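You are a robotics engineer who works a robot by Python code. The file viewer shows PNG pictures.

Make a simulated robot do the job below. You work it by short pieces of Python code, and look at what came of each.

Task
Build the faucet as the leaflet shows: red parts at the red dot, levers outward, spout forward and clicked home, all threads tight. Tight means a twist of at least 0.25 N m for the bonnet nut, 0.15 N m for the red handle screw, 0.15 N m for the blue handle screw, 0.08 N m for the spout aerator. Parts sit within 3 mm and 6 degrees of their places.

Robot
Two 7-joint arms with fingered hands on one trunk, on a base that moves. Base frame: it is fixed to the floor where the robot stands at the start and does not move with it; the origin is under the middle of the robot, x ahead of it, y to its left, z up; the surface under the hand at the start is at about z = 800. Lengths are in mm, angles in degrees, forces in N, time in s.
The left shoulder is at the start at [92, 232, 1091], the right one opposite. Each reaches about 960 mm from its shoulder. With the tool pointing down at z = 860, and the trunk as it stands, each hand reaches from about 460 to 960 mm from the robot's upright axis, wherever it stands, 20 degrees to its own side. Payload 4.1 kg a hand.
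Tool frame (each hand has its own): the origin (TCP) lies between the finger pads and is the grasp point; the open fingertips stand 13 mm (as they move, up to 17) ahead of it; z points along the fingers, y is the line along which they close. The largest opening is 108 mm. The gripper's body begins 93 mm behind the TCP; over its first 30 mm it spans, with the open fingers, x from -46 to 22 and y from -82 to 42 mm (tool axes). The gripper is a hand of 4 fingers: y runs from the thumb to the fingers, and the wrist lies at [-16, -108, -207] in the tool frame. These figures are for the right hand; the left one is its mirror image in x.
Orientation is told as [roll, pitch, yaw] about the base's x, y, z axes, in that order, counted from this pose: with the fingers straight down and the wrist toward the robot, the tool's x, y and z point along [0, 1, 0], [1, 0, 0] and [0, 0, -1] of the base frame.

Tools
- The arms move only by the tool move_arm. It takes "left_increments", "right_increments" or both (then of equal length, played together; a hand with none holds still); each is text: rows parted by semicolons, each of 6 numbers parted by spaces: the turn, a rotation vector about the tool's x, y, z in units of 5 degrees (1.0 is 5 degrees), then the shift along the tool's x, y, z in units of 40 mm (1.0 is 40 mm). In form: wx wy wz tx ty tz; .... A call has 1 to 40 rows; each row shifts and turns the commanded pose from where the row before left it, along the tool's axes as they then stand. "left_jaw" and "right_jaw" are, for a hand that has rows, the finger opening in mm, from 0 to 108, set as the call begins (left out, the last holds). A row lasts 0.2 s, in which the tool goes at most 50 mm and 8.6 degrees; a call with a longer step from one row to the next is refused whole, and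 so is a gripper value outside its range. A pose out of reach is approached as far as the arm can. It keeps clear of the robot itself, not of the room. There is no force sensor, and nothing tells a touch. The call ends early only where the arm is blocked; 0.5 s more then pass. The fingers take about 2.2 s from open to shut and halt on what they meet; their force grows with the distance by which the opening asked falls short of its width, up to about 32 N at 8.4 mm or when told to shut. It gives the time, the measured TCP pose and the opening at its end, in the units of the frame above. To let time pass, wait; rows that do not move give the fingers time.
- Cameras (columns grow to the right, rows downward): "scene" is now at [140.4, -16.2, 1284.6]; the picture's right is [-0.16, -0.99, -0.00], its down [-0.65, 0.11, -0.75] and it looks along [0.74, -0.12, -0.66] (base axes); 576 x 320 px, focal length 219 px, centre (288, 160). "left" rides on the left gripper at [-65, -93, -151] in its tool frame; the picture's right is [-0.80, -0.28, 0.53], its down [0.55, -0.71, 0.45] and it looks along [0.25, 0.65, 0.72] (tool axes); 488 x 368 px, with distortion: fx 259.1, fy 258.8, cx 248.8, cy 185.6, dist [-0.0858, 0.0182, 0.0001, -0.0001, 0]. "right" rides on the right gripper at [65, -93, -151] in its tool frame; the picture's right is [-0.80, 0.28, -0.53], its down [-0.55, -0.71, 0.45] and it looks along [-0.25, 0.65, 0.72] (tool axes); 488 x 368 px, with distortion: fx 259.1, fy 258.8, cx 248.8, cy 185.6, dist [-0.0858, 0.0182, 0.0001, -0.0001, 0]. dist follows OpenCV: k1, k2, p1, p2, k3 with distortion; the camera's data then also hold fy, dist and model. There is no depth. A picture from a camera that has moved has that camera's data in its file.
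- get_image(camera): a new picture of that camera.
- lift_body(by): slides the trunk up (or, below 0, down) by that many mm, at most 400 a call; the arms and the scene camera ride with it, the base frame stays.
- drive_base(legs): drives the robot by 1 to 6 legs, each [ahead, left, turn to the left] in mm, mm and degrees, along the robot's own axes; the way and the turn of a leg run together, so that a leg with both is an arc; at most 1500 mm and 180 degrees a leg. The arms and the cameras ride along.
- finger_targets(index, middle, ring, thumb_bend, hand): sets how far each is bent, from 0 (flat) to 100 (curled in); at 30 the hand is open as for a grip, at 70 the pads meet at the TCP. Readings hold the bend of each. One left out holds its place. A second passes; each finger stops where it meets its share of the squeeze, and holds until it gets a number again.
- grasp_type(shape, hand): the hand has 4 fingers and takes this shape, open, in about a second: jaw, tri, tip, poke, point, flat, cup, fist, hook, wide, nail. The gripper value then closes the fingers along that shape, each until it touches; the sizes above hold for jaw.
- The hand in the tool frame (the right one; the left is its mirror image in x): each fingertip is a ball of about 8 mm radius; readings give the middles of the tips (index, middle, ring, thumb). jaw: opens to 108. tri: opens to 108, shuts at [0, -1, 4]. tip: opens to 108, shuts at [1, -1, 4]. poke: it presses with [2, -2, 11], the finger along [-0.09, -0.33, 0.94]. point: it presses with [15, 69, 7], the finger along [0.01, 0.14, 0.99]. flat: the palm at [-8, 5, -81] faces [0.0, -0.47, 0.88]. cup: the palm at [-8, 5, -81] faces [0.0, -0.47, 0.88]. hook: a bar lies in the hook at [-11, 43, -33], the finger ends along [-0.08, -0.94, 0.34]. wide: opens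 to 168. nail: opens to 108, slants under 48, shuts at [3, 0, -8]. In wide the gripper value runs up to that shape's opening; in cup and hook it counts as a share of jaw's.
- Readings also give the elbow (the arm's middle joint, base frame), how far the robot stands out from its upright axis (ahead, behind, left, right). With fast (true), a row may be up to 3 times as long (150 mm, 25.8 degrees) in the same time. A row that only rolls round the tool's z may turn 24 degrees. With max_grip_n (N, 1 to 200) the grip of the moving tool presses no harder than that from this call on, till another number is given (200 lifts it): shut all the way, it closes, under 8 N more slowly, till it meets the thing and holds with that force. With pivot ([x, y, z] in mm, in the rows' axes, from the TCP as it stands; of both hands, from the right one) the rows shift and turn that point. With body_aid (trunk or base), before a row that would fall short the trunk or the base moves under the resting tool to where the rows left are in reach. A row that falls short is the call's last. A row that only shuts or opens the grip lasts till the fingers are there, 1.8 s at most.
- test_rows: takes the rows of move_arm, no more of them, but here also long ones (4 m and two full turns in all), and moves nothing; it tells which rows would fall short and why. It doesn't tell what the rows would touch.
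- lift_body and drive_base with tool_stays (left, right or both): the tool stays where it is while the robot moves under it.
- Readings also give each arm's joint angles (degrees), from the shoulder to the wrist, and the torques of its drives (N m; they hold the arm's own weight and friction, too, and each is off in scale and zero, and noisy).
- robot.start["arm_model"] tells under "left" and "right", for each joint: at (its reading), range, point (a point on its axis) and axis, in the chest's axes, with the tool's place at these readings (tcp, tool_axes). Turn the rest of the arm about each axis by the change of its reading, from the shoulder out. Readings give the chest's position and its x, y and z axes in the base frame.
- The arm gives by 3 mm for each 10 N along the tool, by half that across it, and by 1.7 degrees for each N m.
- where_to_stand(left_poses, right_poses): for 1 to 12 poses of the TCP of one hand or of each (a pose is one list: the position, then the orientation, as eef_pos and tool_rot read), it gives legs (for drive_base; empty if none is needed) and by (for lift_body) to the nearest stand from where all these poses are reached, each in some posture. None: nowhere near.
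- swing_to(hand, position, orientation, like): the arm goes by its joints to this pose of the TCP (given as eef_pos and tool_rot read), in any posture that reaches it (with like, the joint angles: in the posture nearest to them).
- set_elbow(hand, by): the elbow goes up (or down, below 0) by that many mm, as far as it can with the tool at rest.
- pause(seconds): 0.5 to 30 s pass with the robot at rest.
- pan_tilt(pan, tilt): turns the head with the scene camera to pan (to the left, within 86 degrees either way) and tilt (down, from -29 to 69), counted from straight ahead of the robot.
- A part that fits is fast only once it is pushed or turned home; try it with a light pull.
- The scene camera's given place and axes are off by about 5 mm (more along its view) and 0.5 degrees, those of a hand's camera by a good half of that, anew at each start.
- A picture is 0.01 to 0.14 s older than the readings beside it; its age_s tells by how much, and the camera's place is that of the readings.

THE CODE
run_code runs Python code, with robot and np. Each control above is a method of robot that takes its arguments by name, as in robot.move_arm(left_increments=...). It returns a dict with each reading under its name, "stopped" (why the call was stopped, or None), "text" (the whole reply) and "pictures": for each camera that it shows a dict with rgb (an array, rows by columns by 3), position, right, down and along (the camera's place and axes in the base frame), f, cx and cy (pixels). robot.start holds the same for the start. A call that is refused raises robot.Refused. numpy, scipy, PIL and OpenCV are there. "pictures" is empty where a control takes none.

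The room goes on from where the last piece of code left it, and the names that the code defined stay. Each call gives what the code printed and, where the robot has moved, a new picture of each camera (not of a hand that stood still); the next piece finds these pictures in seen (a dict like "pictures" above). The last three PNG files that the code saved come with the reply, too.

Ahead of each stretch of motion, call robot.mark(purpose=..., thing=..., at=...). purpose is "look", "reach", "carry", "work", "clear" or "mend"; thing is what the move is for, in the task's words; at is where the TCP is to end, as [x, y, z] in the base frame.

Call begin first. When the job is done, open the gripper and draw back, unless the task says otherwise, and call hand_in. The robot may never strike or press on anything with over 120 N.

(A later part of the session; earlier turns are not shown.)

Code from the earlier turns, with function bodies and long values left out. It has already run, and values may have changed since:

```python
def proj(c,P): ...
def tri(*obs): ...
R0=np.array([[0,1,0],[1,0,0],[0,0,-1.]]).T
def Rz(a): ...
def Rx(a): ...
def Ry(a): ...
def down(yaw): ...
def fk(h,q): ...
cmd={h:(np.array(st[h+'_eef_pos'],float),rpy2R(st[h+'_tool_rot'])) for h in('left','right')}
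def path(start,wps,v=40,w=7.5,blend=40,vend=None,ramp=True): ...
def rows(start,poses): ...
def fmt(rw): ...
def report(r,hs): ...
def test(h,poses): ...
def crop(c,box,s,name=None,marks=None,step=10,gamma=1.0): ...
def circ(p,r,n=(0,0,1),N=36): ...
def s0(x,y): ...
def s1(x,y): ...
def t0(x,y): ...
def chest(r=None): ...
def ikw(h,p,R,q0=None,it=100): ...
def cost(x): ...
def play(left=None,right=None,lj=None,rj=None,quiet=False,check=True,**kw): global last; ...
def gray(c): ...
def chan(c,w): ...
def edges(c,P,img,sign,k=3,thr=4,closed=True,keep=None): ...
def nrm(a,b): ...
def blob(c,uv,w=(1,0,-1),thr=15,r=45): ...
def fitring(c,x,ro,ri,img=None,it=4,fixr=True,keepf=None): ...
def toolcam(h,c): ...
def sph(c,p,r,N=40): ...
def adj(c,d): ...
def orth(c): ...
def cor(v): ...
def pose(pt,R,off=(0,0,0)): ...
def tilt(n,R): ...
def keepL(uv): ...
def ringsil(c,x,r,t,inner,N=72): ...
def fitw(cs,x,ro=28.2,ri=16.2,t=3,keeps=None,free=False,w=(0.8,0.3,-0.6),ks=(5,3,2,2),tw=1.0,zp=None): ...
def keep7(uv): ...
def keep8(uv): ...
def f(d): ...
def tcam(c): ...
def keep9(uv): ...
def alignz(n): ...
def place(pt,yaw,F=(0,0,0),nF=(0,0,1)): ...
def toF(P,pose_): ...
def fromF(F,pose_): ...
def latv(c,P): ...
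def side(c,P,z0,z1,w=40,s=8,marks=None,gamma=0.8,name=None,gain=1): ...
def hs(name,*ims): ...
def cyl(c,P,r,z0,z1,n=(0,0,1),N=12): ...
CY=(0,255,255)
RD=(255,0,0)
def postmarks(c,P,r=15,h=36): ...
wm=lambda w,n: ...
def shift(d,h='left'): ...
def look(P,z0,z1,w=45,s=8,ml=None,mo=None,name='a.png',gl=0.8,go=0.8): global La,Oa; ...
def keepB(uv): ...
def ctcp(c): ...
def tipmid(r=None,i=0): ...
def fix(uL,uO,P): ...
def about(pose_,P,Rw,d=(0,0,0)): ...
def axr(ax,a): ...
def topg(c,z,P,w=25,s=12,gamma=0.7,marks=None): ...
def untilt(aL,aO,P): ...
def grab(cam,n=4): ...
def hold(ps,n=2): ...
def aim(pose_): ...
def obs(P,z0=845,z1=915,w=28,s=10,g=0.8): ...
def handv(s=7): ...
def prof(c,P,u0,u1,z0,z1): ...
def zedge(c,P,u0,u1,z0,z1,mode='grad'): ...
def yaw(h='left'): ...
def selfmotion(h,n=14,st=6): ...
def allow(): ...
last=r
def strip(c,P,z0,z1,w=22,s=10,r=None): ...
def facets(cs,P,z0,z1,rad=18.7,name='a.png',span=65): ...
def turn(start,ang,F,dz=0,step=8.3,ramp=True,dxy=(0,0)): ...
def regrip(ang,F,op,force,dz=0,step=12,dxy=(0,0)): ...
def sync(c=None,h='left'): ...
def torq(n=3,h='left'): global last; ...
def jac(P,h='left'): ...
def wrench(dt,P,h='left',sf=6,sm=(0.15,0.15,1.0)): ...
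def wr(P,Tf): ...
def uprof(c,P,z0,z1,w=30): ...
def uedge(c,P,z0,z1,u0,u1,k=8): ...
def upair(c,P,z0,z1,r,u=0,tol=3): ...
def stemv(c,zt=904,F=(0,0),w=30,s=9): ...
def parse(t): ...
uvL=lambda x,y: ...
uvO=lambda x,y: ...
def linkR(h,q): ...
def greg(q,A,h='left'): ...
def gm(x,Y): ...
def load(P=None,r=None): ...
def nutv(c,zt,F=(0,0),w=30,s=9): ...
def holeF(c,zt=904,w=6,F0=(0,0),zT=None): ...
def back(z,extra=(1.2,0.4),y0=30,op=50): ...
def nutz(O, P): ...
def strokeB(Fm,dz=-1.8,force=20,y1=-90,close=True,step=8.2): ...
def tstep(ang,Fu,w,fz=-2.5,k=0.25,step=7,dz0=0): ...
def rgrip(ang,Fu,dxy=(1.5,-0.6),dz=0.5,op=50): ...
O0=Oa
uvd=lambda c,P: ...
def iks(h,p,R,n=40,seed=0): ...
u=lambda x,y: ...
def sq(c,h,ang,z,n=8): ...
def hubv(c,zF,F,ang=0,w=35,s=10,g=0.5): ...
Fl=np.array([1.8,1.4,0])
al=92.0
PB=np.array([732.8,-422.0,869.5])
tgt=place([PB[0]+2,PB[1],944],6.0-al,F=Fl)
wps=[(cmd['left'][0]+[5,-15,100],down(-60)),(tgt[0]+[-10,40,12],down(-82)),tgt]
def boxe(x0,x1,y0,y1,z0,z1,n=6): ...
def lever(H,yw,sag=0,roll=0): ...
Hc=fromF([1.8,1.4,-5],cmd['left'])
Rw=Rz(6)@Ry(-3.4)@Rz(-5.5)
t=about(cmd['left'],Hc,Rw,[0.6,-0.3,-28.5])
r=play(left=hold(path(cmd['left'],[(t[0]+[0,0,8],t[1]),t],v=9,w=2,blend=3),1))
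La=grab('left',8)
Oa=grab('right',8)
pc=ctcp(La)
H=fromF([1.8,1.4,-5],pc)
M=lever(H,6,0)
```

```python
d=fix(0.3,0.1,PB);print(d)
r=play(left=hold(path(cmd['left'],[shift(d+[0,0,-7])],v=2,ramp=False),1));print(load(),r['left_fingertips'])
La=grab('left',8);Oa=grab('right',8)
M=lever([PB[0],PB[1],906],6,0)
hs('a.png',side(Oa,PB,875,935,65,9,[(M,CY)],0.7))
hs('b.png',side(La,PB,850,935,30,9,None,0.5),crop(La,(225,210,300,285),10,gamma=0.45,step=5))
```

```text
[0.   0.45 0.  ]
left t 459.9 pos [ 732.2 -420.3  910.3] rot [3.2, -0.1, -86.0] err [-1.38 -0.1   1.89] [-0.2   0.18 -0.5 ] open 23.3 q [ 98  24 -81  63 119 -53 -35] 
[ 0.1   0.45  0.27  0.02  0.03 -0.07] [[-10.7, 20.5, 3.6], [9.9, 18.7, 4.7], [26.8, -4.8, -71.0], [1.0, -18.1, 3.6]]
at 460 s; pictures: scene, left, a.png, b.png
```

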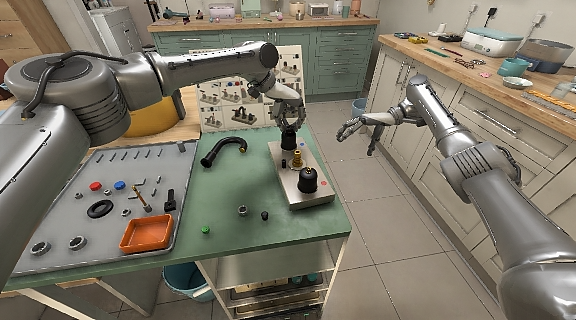

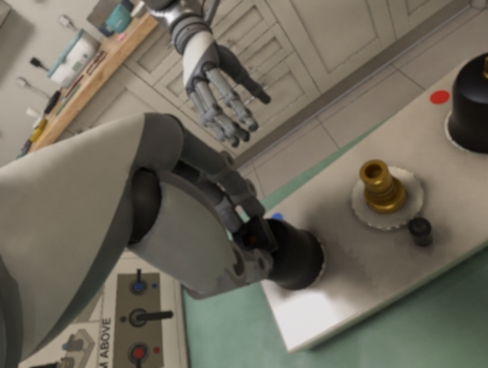

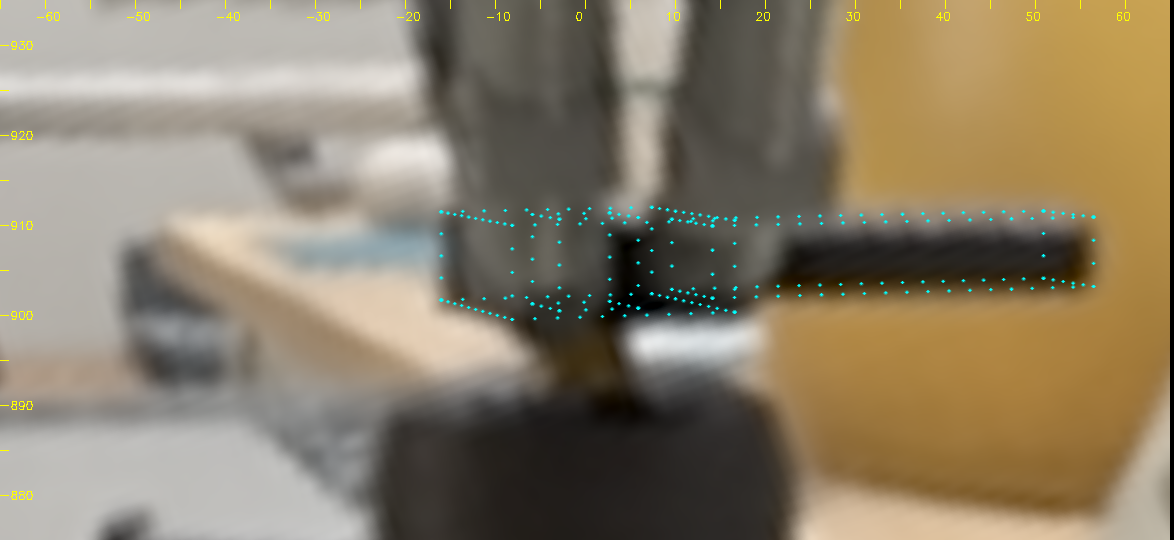

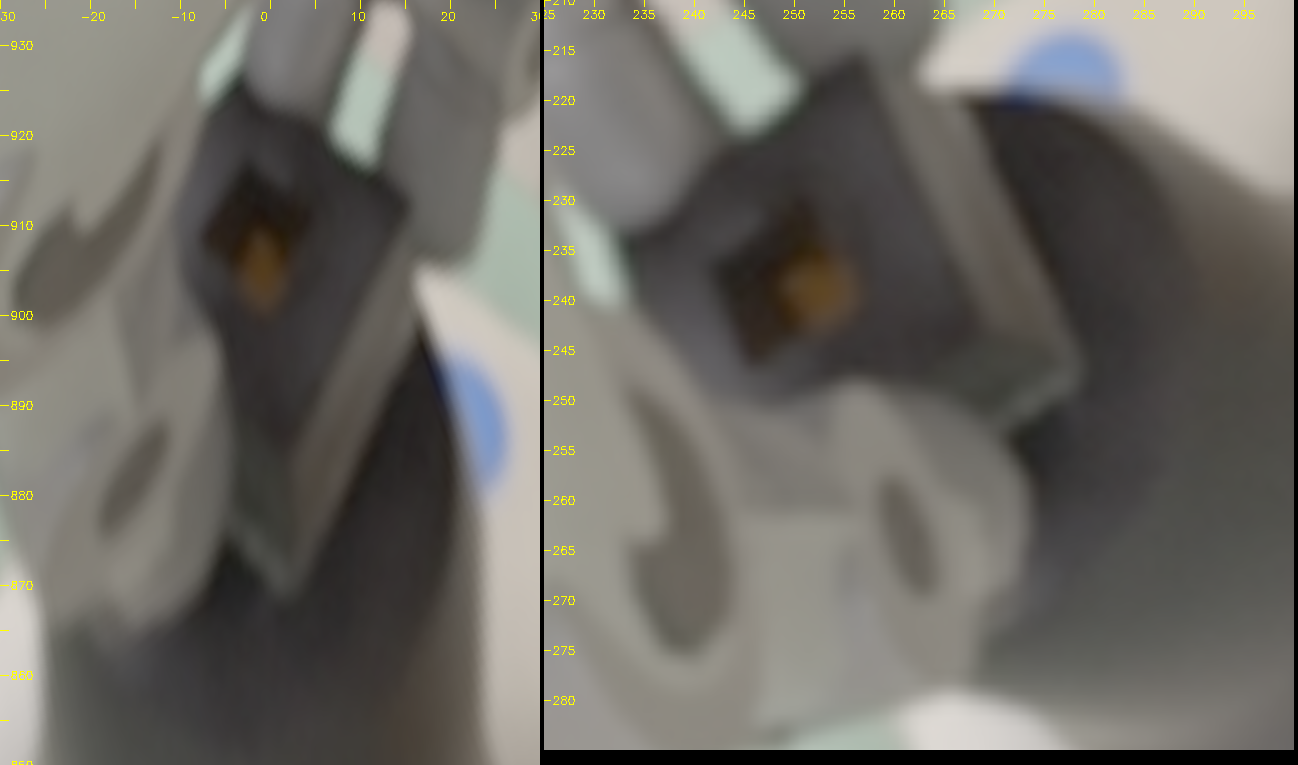

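```python
robot.mark(purpose='work',thing='lever for the blue side: press home',at=[732,-420,901])
r=play(left=hold(path(cmd['left'],[shift([0,0,-9.5])],v=2.5,ramp=False),1));w=load();print(w,r['left_fingertips'])
if w[2]>-3:
    r=play(left=hold([shift([0,0,-1.5])],1));w=load();print(w,r['left_fingertips'])
La=grab('left',8);Oa=grab('right',8)
M=lever([PB[0],PB[1],898],6,0)
hs('a.png',side(Oa,PB,865,925,65,9,[(M,CY)],0.7))
hs('b.png',side(La,PB,850,935,30,9,None,0.5),crop(La,(225,210,300,285),10,gamma=0.45,step=5))
```

```text
left t 461.4 pos [ 731.9 -419.3  903.8] rot [3.3, -0.2, -86.0] err [-1.68  0.9   4.89] [-0.3   0.08 -0.5 ] open 24.3 q [ 97  24 -81  63 118 -53 -35] 
[-0.51  0.56 -7.99 -0.07  0.01 -0.02] [[-10.7, 20.5, 3.6], [8.9, 18.9, 2.9], [26.8, -4.8, -71.0], [1.4, -17.3, 2.2]]
at 461 s; pictures: scene, left, a.png, b.png
```

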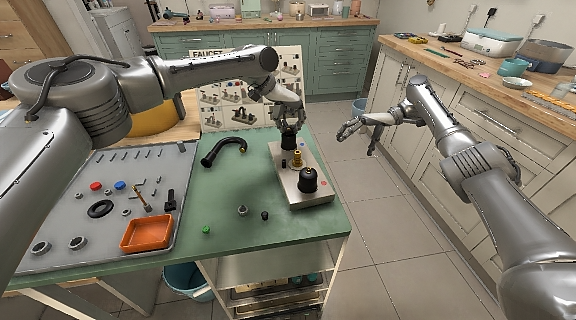

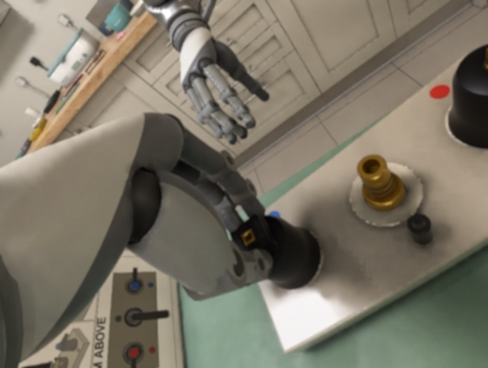

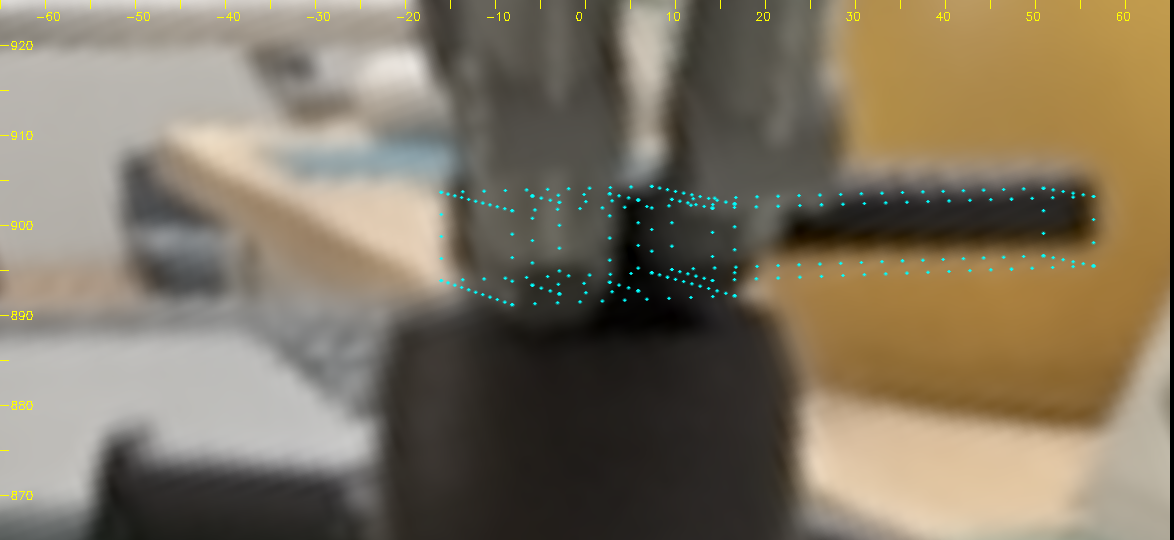

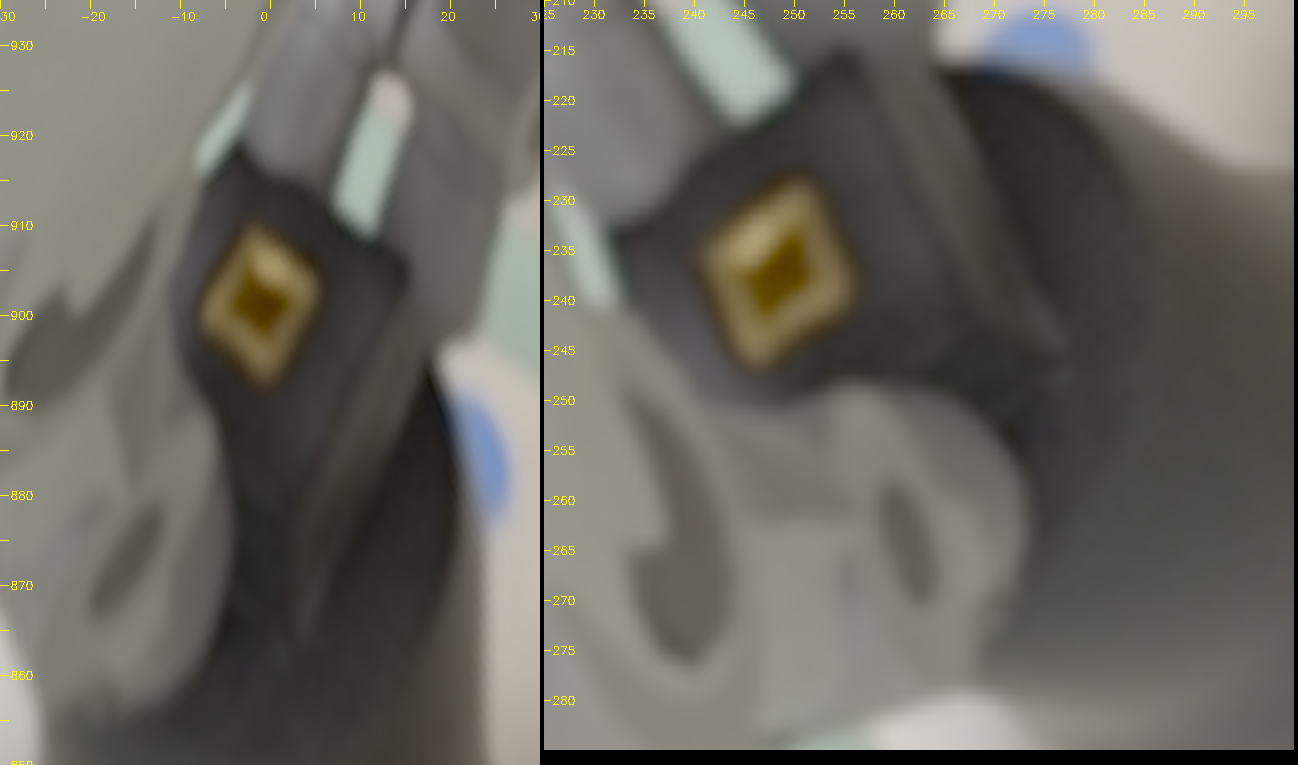

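```python
S=grab('scene',8)
hs('a.png',side(O0,PB,850,1000,90,4.5,None,0.8),side(S,PB,880,1030,90,4.5,None,0.8))
print(latv(O0,PB),latv(S,PB))
```

```text
(array([ 0.97, -0.24,  0.  ]), array([0.24, 0.97, 0.  ])) (array([-0.17, -0.99,  0.  ]), array([ 0.99, -0.17,  0.  ]))
at 461 s; pictures: a.png
```

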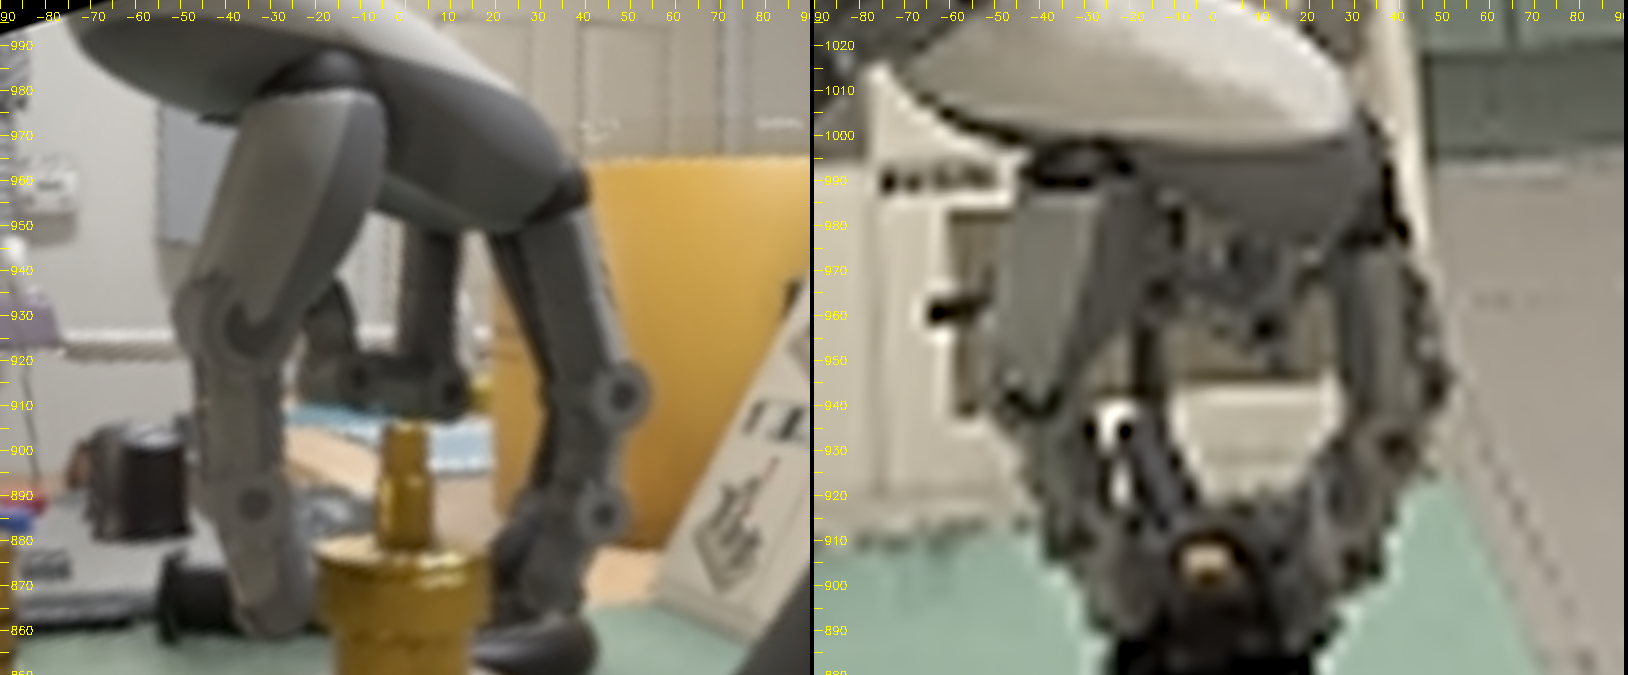

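```python
robot.mark(purpose='clear',thing='lever for the blue side',at=[732,-420,950])
V1=np.array([555.4,-72.1,815.3])
Rg=Rz(102.2)@Ry(-3)@R0
print(-Rg[:,2])
r=play(left=[cmd['left']],lj=34);print(load())
La=grab('left');sync(La)
wps=[shift([0,0,45]),(np.array([650,-260,960.]),down(0)),(np.array([575,-115,945.]),down(80)),(np.array([V1[0]+2.5,V1[1]-12,900.]),Rg),(np.array([V1[0]+2.5,V1[1]-12,842.]),Rg)]
ps=path(cmd['left'],wps,v=40,w=8.3,blend=30);print(len(ps))
test('left',ps[:40])
robot.mark(purpose='reach',thing='lever for the red side',at=[555,-72,815])
r=play(left=hold(ps,1));print(r['left_elbow'],load(),allow())
La=grab('left',6);S=grab('scene',6)
hs('a.png',topg(La,815.3,V1+[10,0,0],45,8,gamma=0.5,marks=[(sq(V1,12.75,12.2,815.3),CY)]),crop(S,(130,150,210,230),9,gamma=0.7))
```

```text
[ 0.01 -0.05  1.  ]
left t 462.9 pos [ 731.  -419.4  900.9] rot [3.3, -0.2, -86.0] err [-2.58  0.8   1.99] [-0.3   0.08 -0.5 ] open 34.9 q [ 97  24 -81  64 118 -53 -35] 
[-0.03  0.44 -3.93 -0.06 -0.06  0.09]
28
every row is in reach
left fingertips at the last pose, as now bent (base frame): [[565.0, -57.0, 837.0], [547.0, -64.0, 840.0], [536.0, -99.0, 911.0], [564.0, -108.0, 837.0]]
left t 469.7 pos [560.5 -84.5 842.5] rot [0.2, -2.7, 101.7] err [ 2.6 -0.4  0.5] [-0.33  0.13 -0.49] open 32.8 q [ 127   31 -139  114  118  -69  173] 
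[403.9, -71.3, 1320.3] [-0.4  -0.96  0.51  0.09  0.06  0.01] ["left joints allow a turn about the tool's z of: [150.0, -20.0]"]
at 470 s; pictures: scene, left, a.png
```

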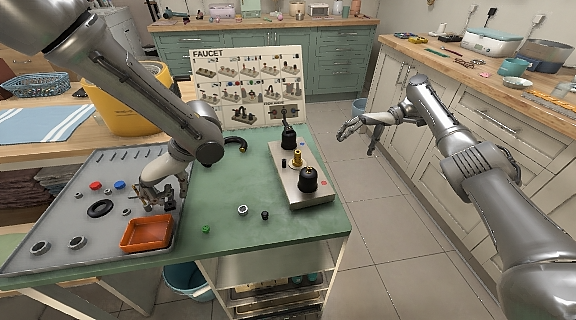

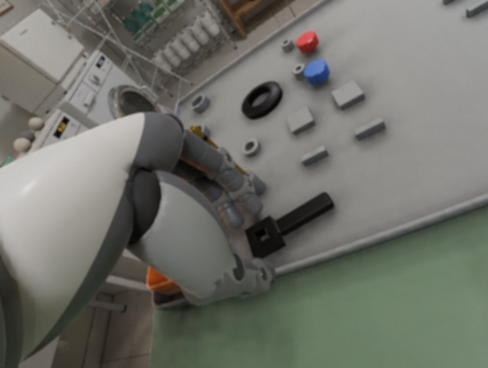

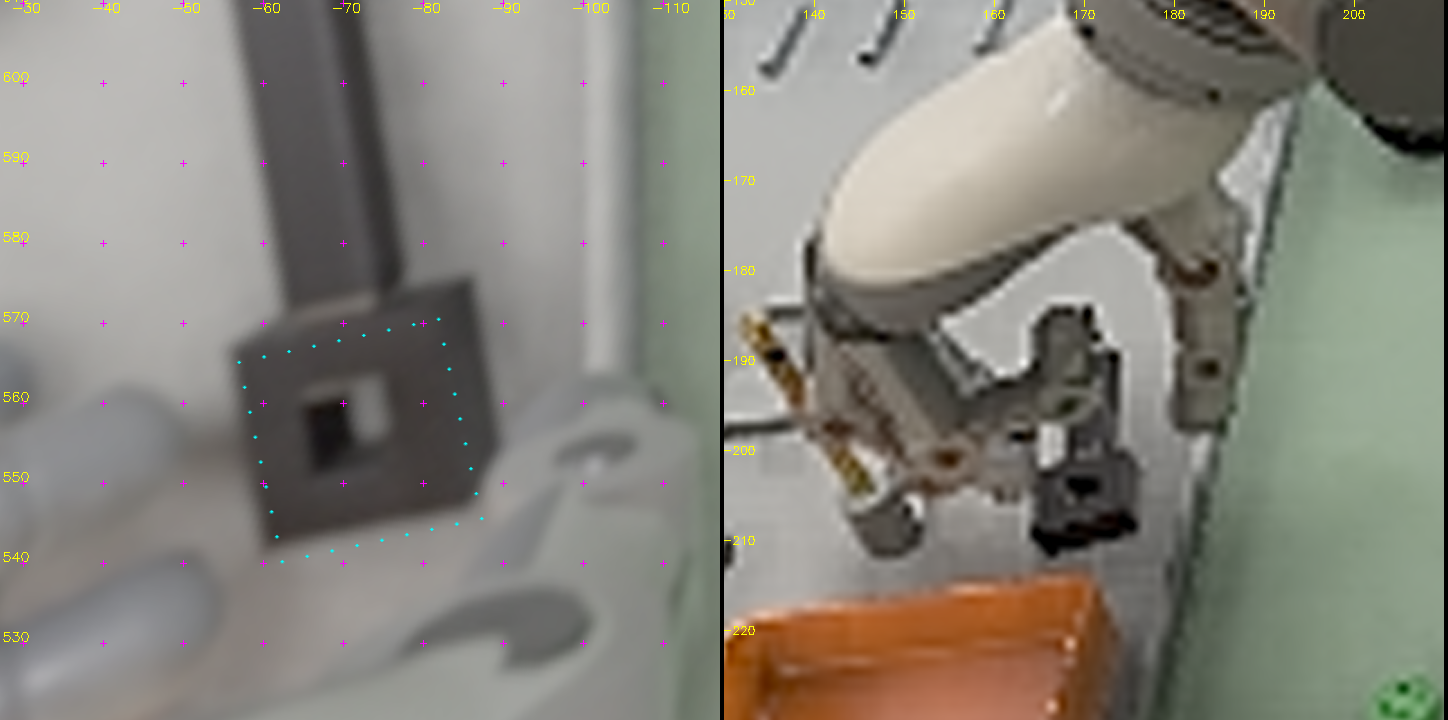

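```python
V1=np.array([557.1,-70.6,815.0])
pc=ctcp(La);off=pc[0]-cmd['left'][0];off[2]=(pc[0][2]+last['left_eef_pos'][2])/2-cmd['left'][0][2];print(off)
Rg=Rz(102.5)@Ry(-3)@R0
tp=np.array([V1[0],V1[1],811.])-Rg@R0.T@np.array([-1.3,-0.3,-3.5])
t=(np.r_[tp[:2],827.5]-off,Rg)
r=play(left=hold(path(cmd['left'],[(t[0]+[0,0,5],t[1]),t],v=7,blend=3),1),lj=29.5);print(r['left_fingertips'],load())
La=grab('left',6);S=grab('scene',6)
pc=ctcp(La);tips=np.array(r['left_fingertips'])[[0,1,3]]@pc[1].T+pc[0];print(pc[0],tips)
mk=[(circ([p[0],p[1],815],6.5),RD) for p in tips]
hs('a.png',topg(La,815,V1+[0,0,0],40,9,gamma=0.5,marks=[(sq(V1,12.75,12.2,815),CY)]+mk),crop(S,(130,150,210,230),9,gamma=0.7))
```

```text
[ 3.57  0.14 -0.45]
left t 471.4 pos [555.9 -69.9 825.1] rot [0.3, -2.8, 102.1] err [ 2.9  -0.18 -2.85] [-0.26  0.25 -0.38] open 30.5 q [ 127   29 -143  115  118  -64  173] 
[[-9.8, 21.9, 4.1], [9.1, 21.6, 3.7], [26.7, -8.3, -59.4], [0.7, -22.3, 3.8]] [-0.48 -1.52  0.16  0.18 -0.07 -0.01]
[557.23 -69.68 824.64] [[562.24 -46.07 821.53]
 [543.82 -50.29 822.02]
 [561.09 -91.45 819.79]]
at 471 s; pictures: scene, left, a.png
```

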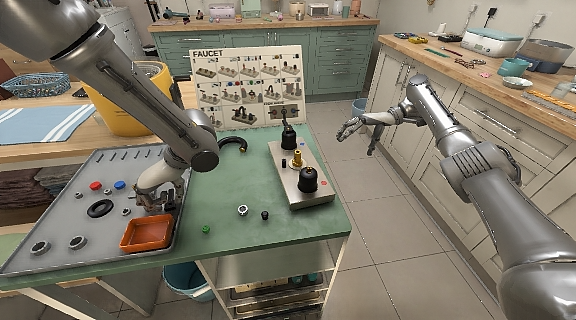

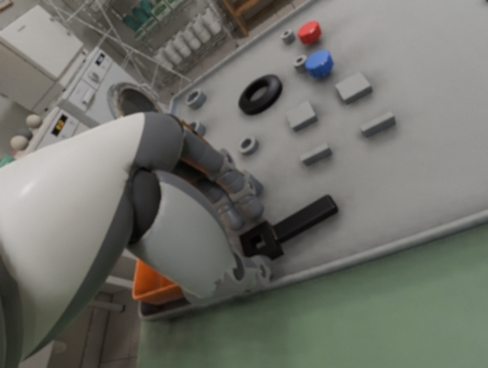

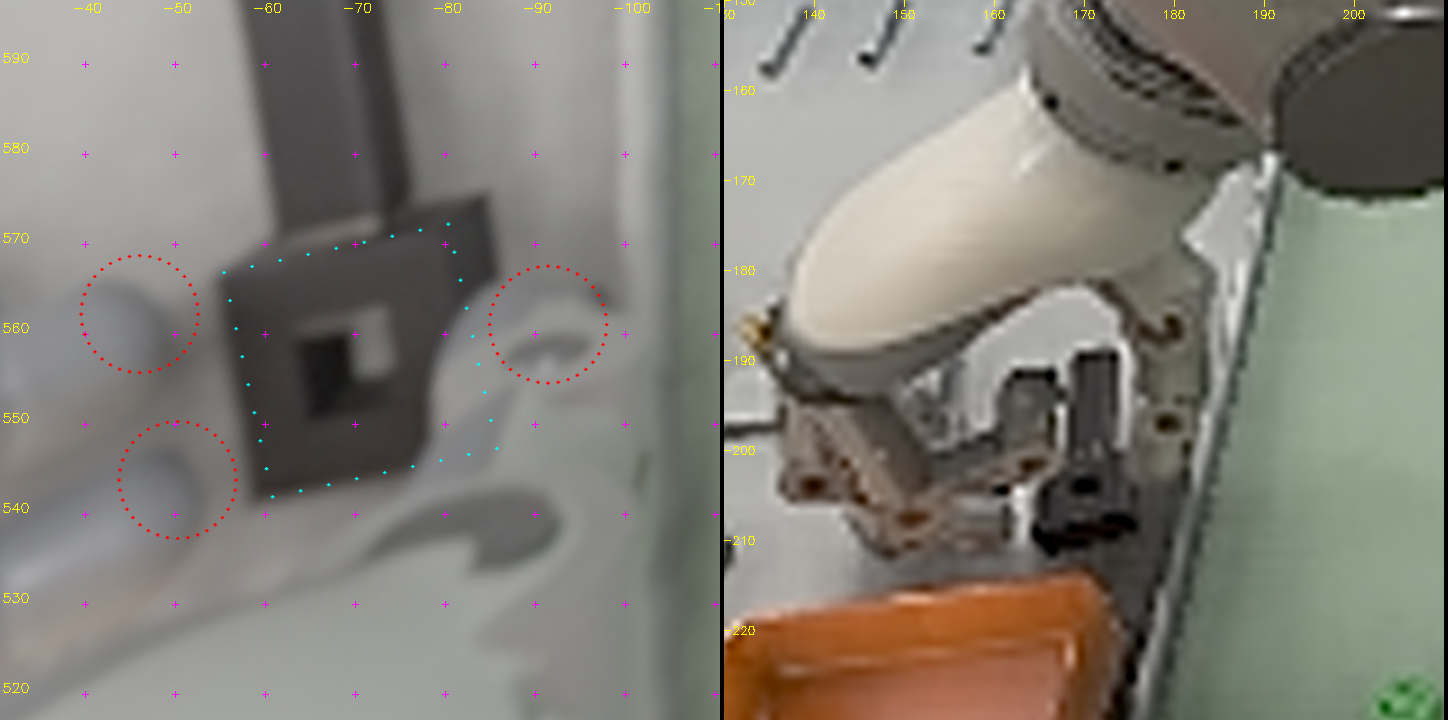

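```python
r=play(left=hold(path(cmd['left'],[shift([-0.4,0.6,-3]),shift([-0.4,0.6,-9.3])],v=3.5,blend=1),1));w=load();print(w,r['left_fingertips'])
if w[2]>-0.8:
    r=play(left=hold([shift([0,0,-1.3])],1));w=load();print(w,r['left_fingertips'])
La=grab('left',6)
pc=ctcp(La);tips=np.array(r['left_fingertips'])[[0,1,3]]@pc[1].T+pc[0];print(pc[0],tips)
mk=[(circ([p[0],p[1],815],6.5),RD) for p in tips]
hs('a.png',topg(La,815,V1+[0,0,0],40,9,gamma=0.5,marks=[(sq(V1,12.75,12.2,815),CY)]+mk),crop(grab('scene',6),(120,150,200,230),9,gamma=0.7))
```

```text
left t 473.1 pos [556.4 -69.8 819.3] rot [0.1, -2.6, 102.3] err [ 3.8  -0.68  0.65] [-0.41  0.01 -0.2 ] open 28.9 q [ 127   28 -144  115  119  -62  173] 
[-2.8  -2.62 -6.16  0.11 -0.02  0.05] [[-9.8, 21.9, 4.1], [9.1, 21.6, 3.7], [26.7, -8.3, -59.4], [0.9, -21.6, 3.2]]
[557.19 -69.08 818.93] [[562.12 -45.45 815.78]
 [543.71 -49.73 816.25]
 [560.79 -90.23 814.76]]
at 473 s; pictures: scene, left, a.png
```

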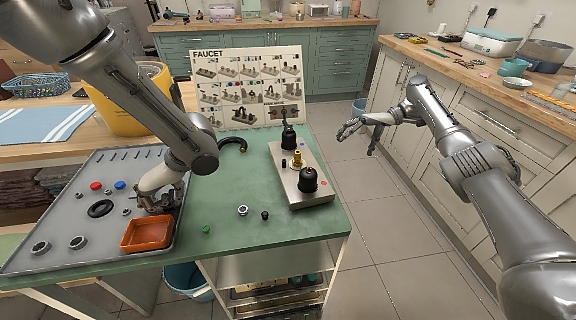

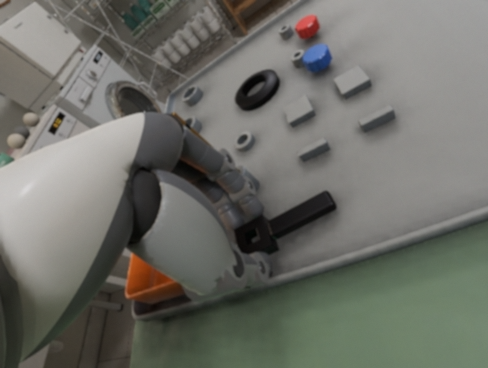

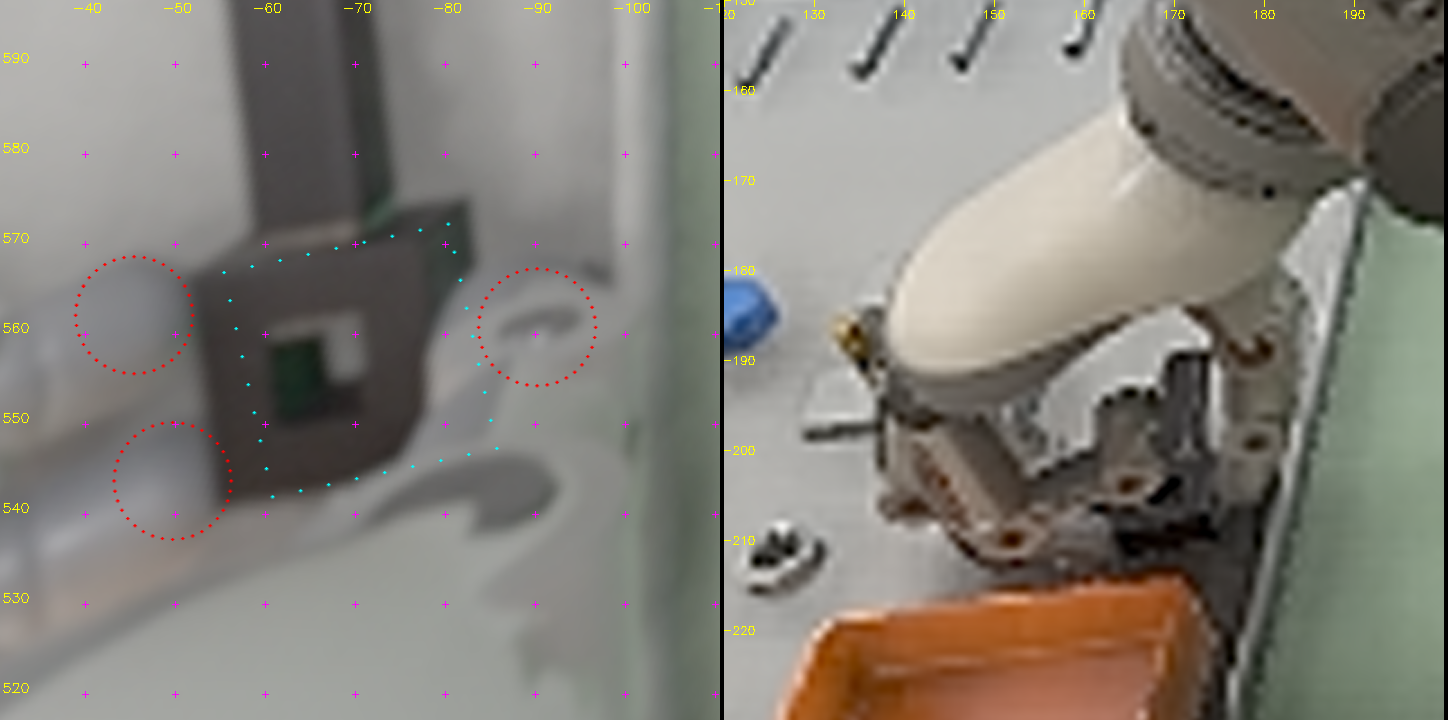

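```python
r=play(left=hold([shift([-0.8,2.0,0.5]),shift([-1.0,3.3,-0.8]),shift([-1.0,3.3,-2.2])],1));w=load();print(w,r['left_fingertips'])
La=grab('left',6)
pc=ctcp(La);tips=np.array(r['left_fingertips'])[[0,1,3]]@pc[1].T+pc[0];print(pc[0],tips)
mk=[(circ([p[0],p[1],815],6.5),RD) for p in tips]
hs('a.png',topg(La,815,V1+[0,0,0],40,9,gamma=0.5,marks=[(sq(V1,12.75,12.2,815),CY)]+mk),crop(grab('scene',6),(120,150,200,230),9,gamma=0.7))
```

```text
left t 474.0 pos [555.  -66.5 819.2] rot [-0.1, -2.4, 102.3] err [ 3.4  -0.68  2.75] [-0.56 -0.23 -0.2 ] open 30.9 q [ 127   27 -145  115  119  -60  173] 
[ -5.69  -2.13 -12.64   0.13   0.07   0.01] [[-9.8, 21.9, 4.1], [9.1, 21.6, 3.7], [26.7, -8.3, -59.4], [0.6, -22.9, 3.5]]
[557.16 -67.14 819.28] [[562.11 -43.53 816.05]
 [543.7  -47.81 816.4 ]
 [561.36 -89.51 814.9 ]]
at 474 s; pictures: scene, a.png
```

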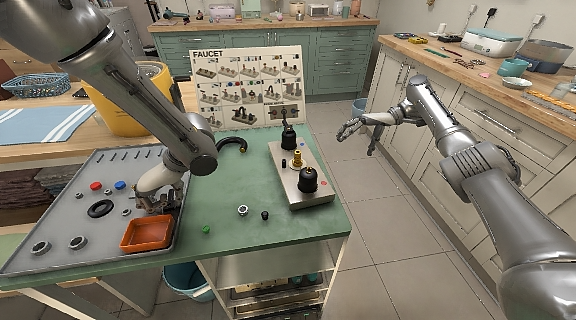

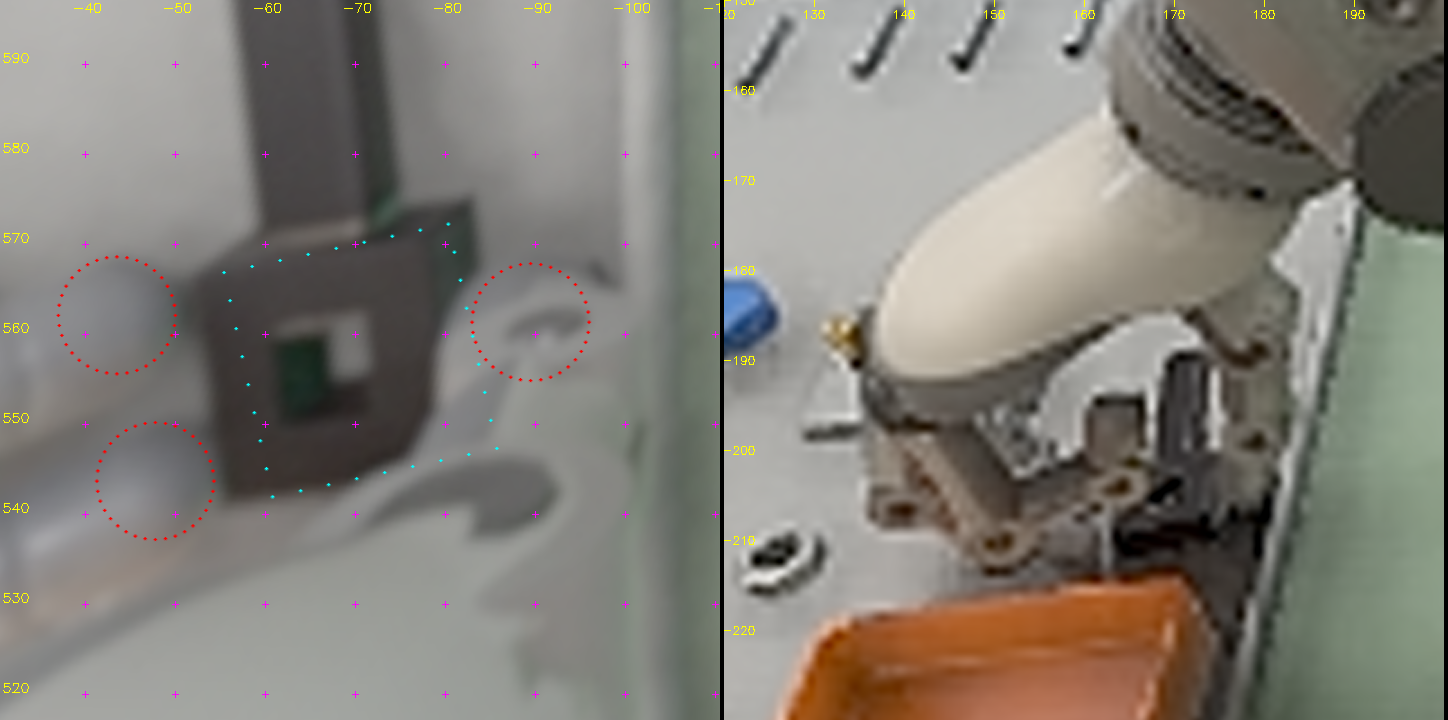

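```python
robot.mark(purpose='mend',thing='lever for the red side: free the thumb from the tray rim',at=[556,-67,815])
r=play(left=hold([shift([0.8,0,2.5]),shift([1.2,0,5.0])],1));w=load();print(w,r['left_fingertips'],r['left_bend'])
last=robot.finger_targets(thumb_bend=float(r['left_bend'][3]+2),hand='left');print(last['left_fingertips'],last['left_bend'],load())
La=grab('left',6)
pc=ctcp(La);tips=np.array(last['left_fingertips'])[[0,1,3]]@pc[1].T+pc[0];print(pc[0],tips)
mk=[(circ([p[0],p[1],815],6.5),RD) for p in tips]
hs('a.png',topg(La,815,V1+[0,0,0],40,9,gamma=0.5,marks=[(sq(V1,12.75,12.2,815),CY)]+mk),crop(grab('scene',6),(120,150,200,230),9,gamma=0.7))
```

```text
left t 475.1 pos [554.  -66.4 820.7] rot [0.3, -2.8, 102.2] err [ 1.2  -0.58 -0.75] [-0.26  0.25 -0.28] open 28.6 q [ 127   27 -145  115  119  -61  172] 
[-0.63 -3.45  0.76 -0.01  0.08  0.1 ] [[-9.8, 21.9, 4.1], [9.1, 21.6, 3.7], [26.7, -8.3, -59.4], [1.9, -25.5, 3.7]] [59.0, 60.0, 95.0, 60.0]
[[-9.8, 21.9, 4.1], [8.8, 22.6, 3.4], [26.7, -8.3, -59.4], [1.6, -18.5, 3.1]] [59.0, 59.0, 95.0, 61.0] [-0.41 -1.59  1.22  0.04  0.03  0.01]
[556.85 -68.05 820.31] [[561.83 -44.43 817.22]
 [543.5  -47.64 818.05]
 [559.07 -86.32 816.33]]
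at 476 s; pictures: scene, a.png
```

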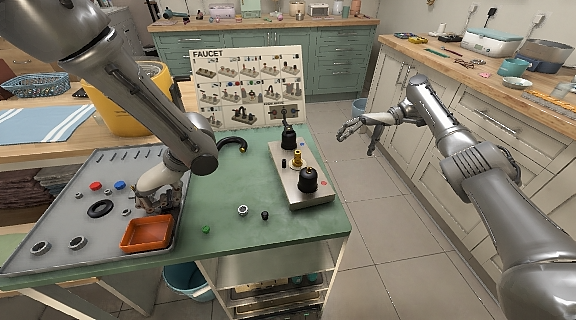

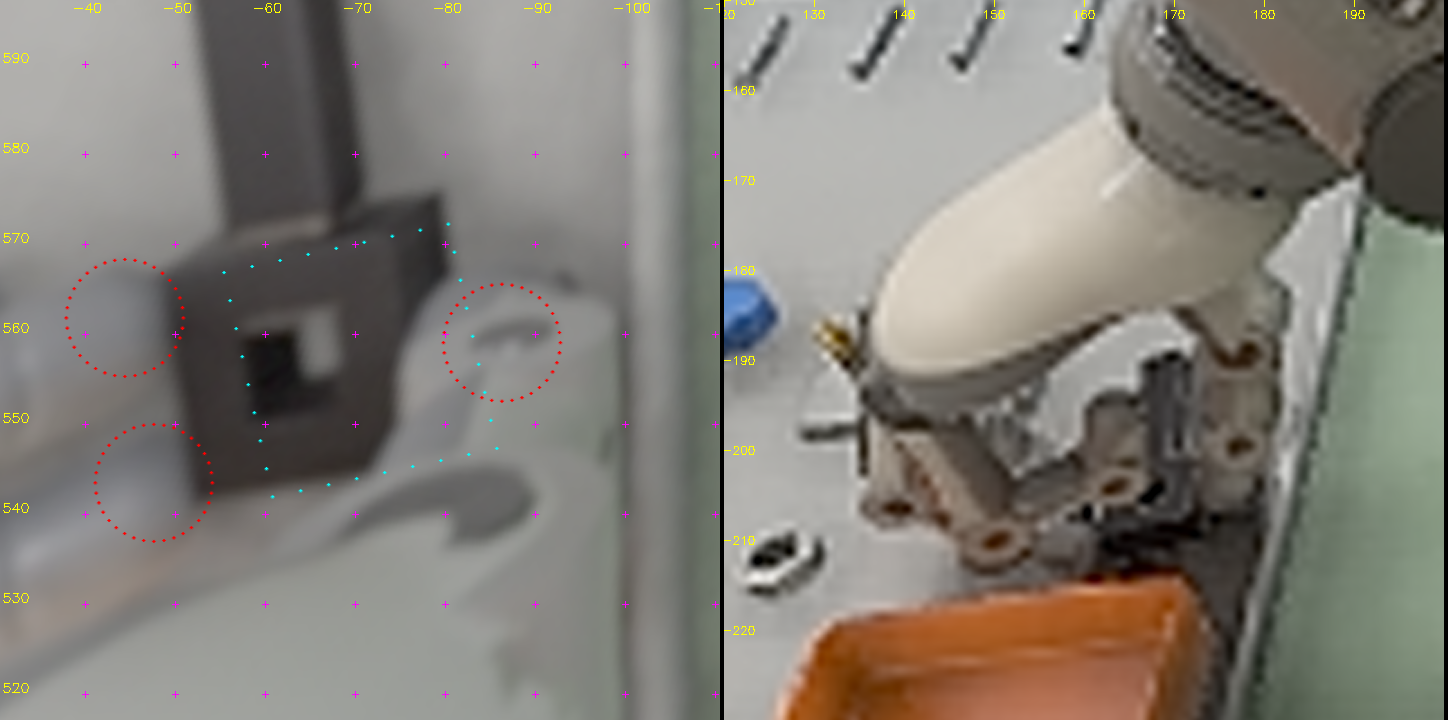

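```python
robot.mark(purpose='reach',thing='lever for the red side',at=[555,-66,818])
T=fromF([-18.5,1.6,-3.1],cmd['left'])
t=about(cmd['left'],T,Rz(102.5)@Ry(1.6)@Rz(-102.5),[0,0.5,-2.2])
r=play(left=hold(path(cmd['left'],[t],v=1.2,ramp=False),1));w=load();print(w,r['left_fingertips'])
r=play(left=[cmd['left']],lj=0,max_grip_n=10);print(r['left_fingertips'],load())
La=grab('left',6)
hs('a.png',hubv(La,0,(1.8,1.4)),crop(grab('scene',6),(120,150,200,230),9,gamma=0.7))
```

```text
left t 477.3 pos [555.4 -66.3 817.8] rot [0.0, -1.3, 102.2] err [ 2.63 -1.08 -0.93] [-0.1  -0.02 -0.3 ] open 28.0 q [ 127   28 -145  116  118  -60  173] 
[-2.82 -0.31 -2.5   0.02 -0.03  0.09] [[-9.8, 21.9, 4.1], [8.8, 22.6, 3.4], [26.7, -8.3, -59.4], [1.6, -18.5, 3.1]]
left t 478.0 pos [555.3 -66.2 817.6] rot [0.0, -1.4, 102.2] err [ 2.53 -0.98 -1.13] [-0.  -0.  -0.3] open 24.7 q [ 127   28 -145  116  118  -60  173] 
[[-9.0, 20.2, 4.4], [9.3, 20.0, 3.8], [26.9, -7.2, -61.1], [1.6, -18.5, 3.1]] [-1.83  0.57 -3.76  0.18 -0.02  0.04]
at 478 s; pictures: scene, left, a.png
```

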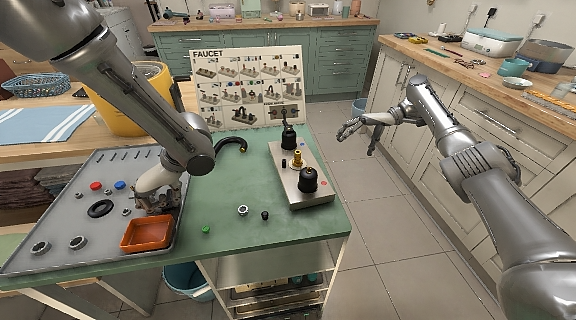

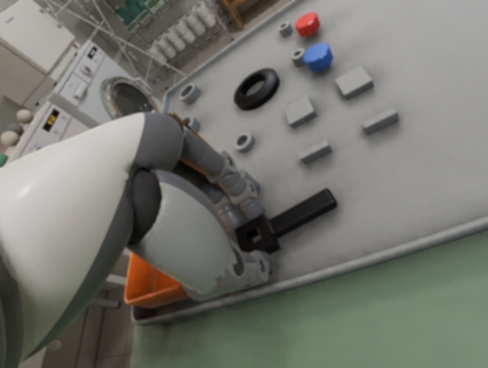

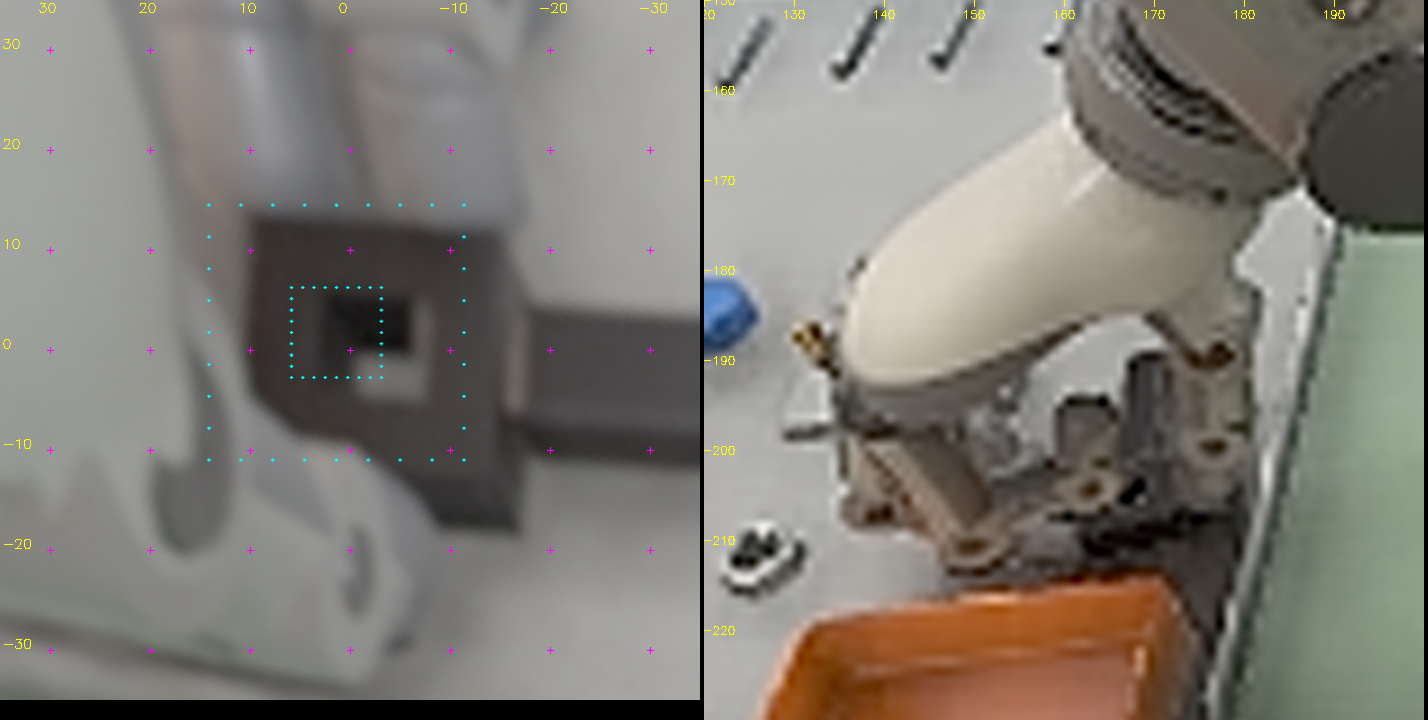

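```python
robot.mark(purpose='carry',thing='lever for the red side',at=[544,-441,900])
r=play(left=hold(path(cmd['left'],[shift([0,-1,16]),shift([3,-16,42])],v=10,blend=6),1));print(r['left_fingertips'],load())
La=grab('left',6)
hs('a.png',hubv(La,0,(0.2,-2.2),-3.6),crop(grab('scene',6),(120,150,200,230),9,gamma=0.7))
```

```text
left t 480.1 pos [558.4 -83.1 858.2] rot [0.2, -1.5, 102.1] err [ 2.63 -1.88 -2.53] [ 0.06  0.22 -0.39] open 22.4 q [ 131   29 -142  114  123  -65  170] 
[[-9.8, 19.3, 2.9], [9.9, 20.7, 3.5], [27.0, -4.4, -71.3], [0.4, -18.0, 3.2]] [-0.24 -0.96  0.53  0.08  0.03  0.02]
at 480 s; pictures: scene, left, a.png
```

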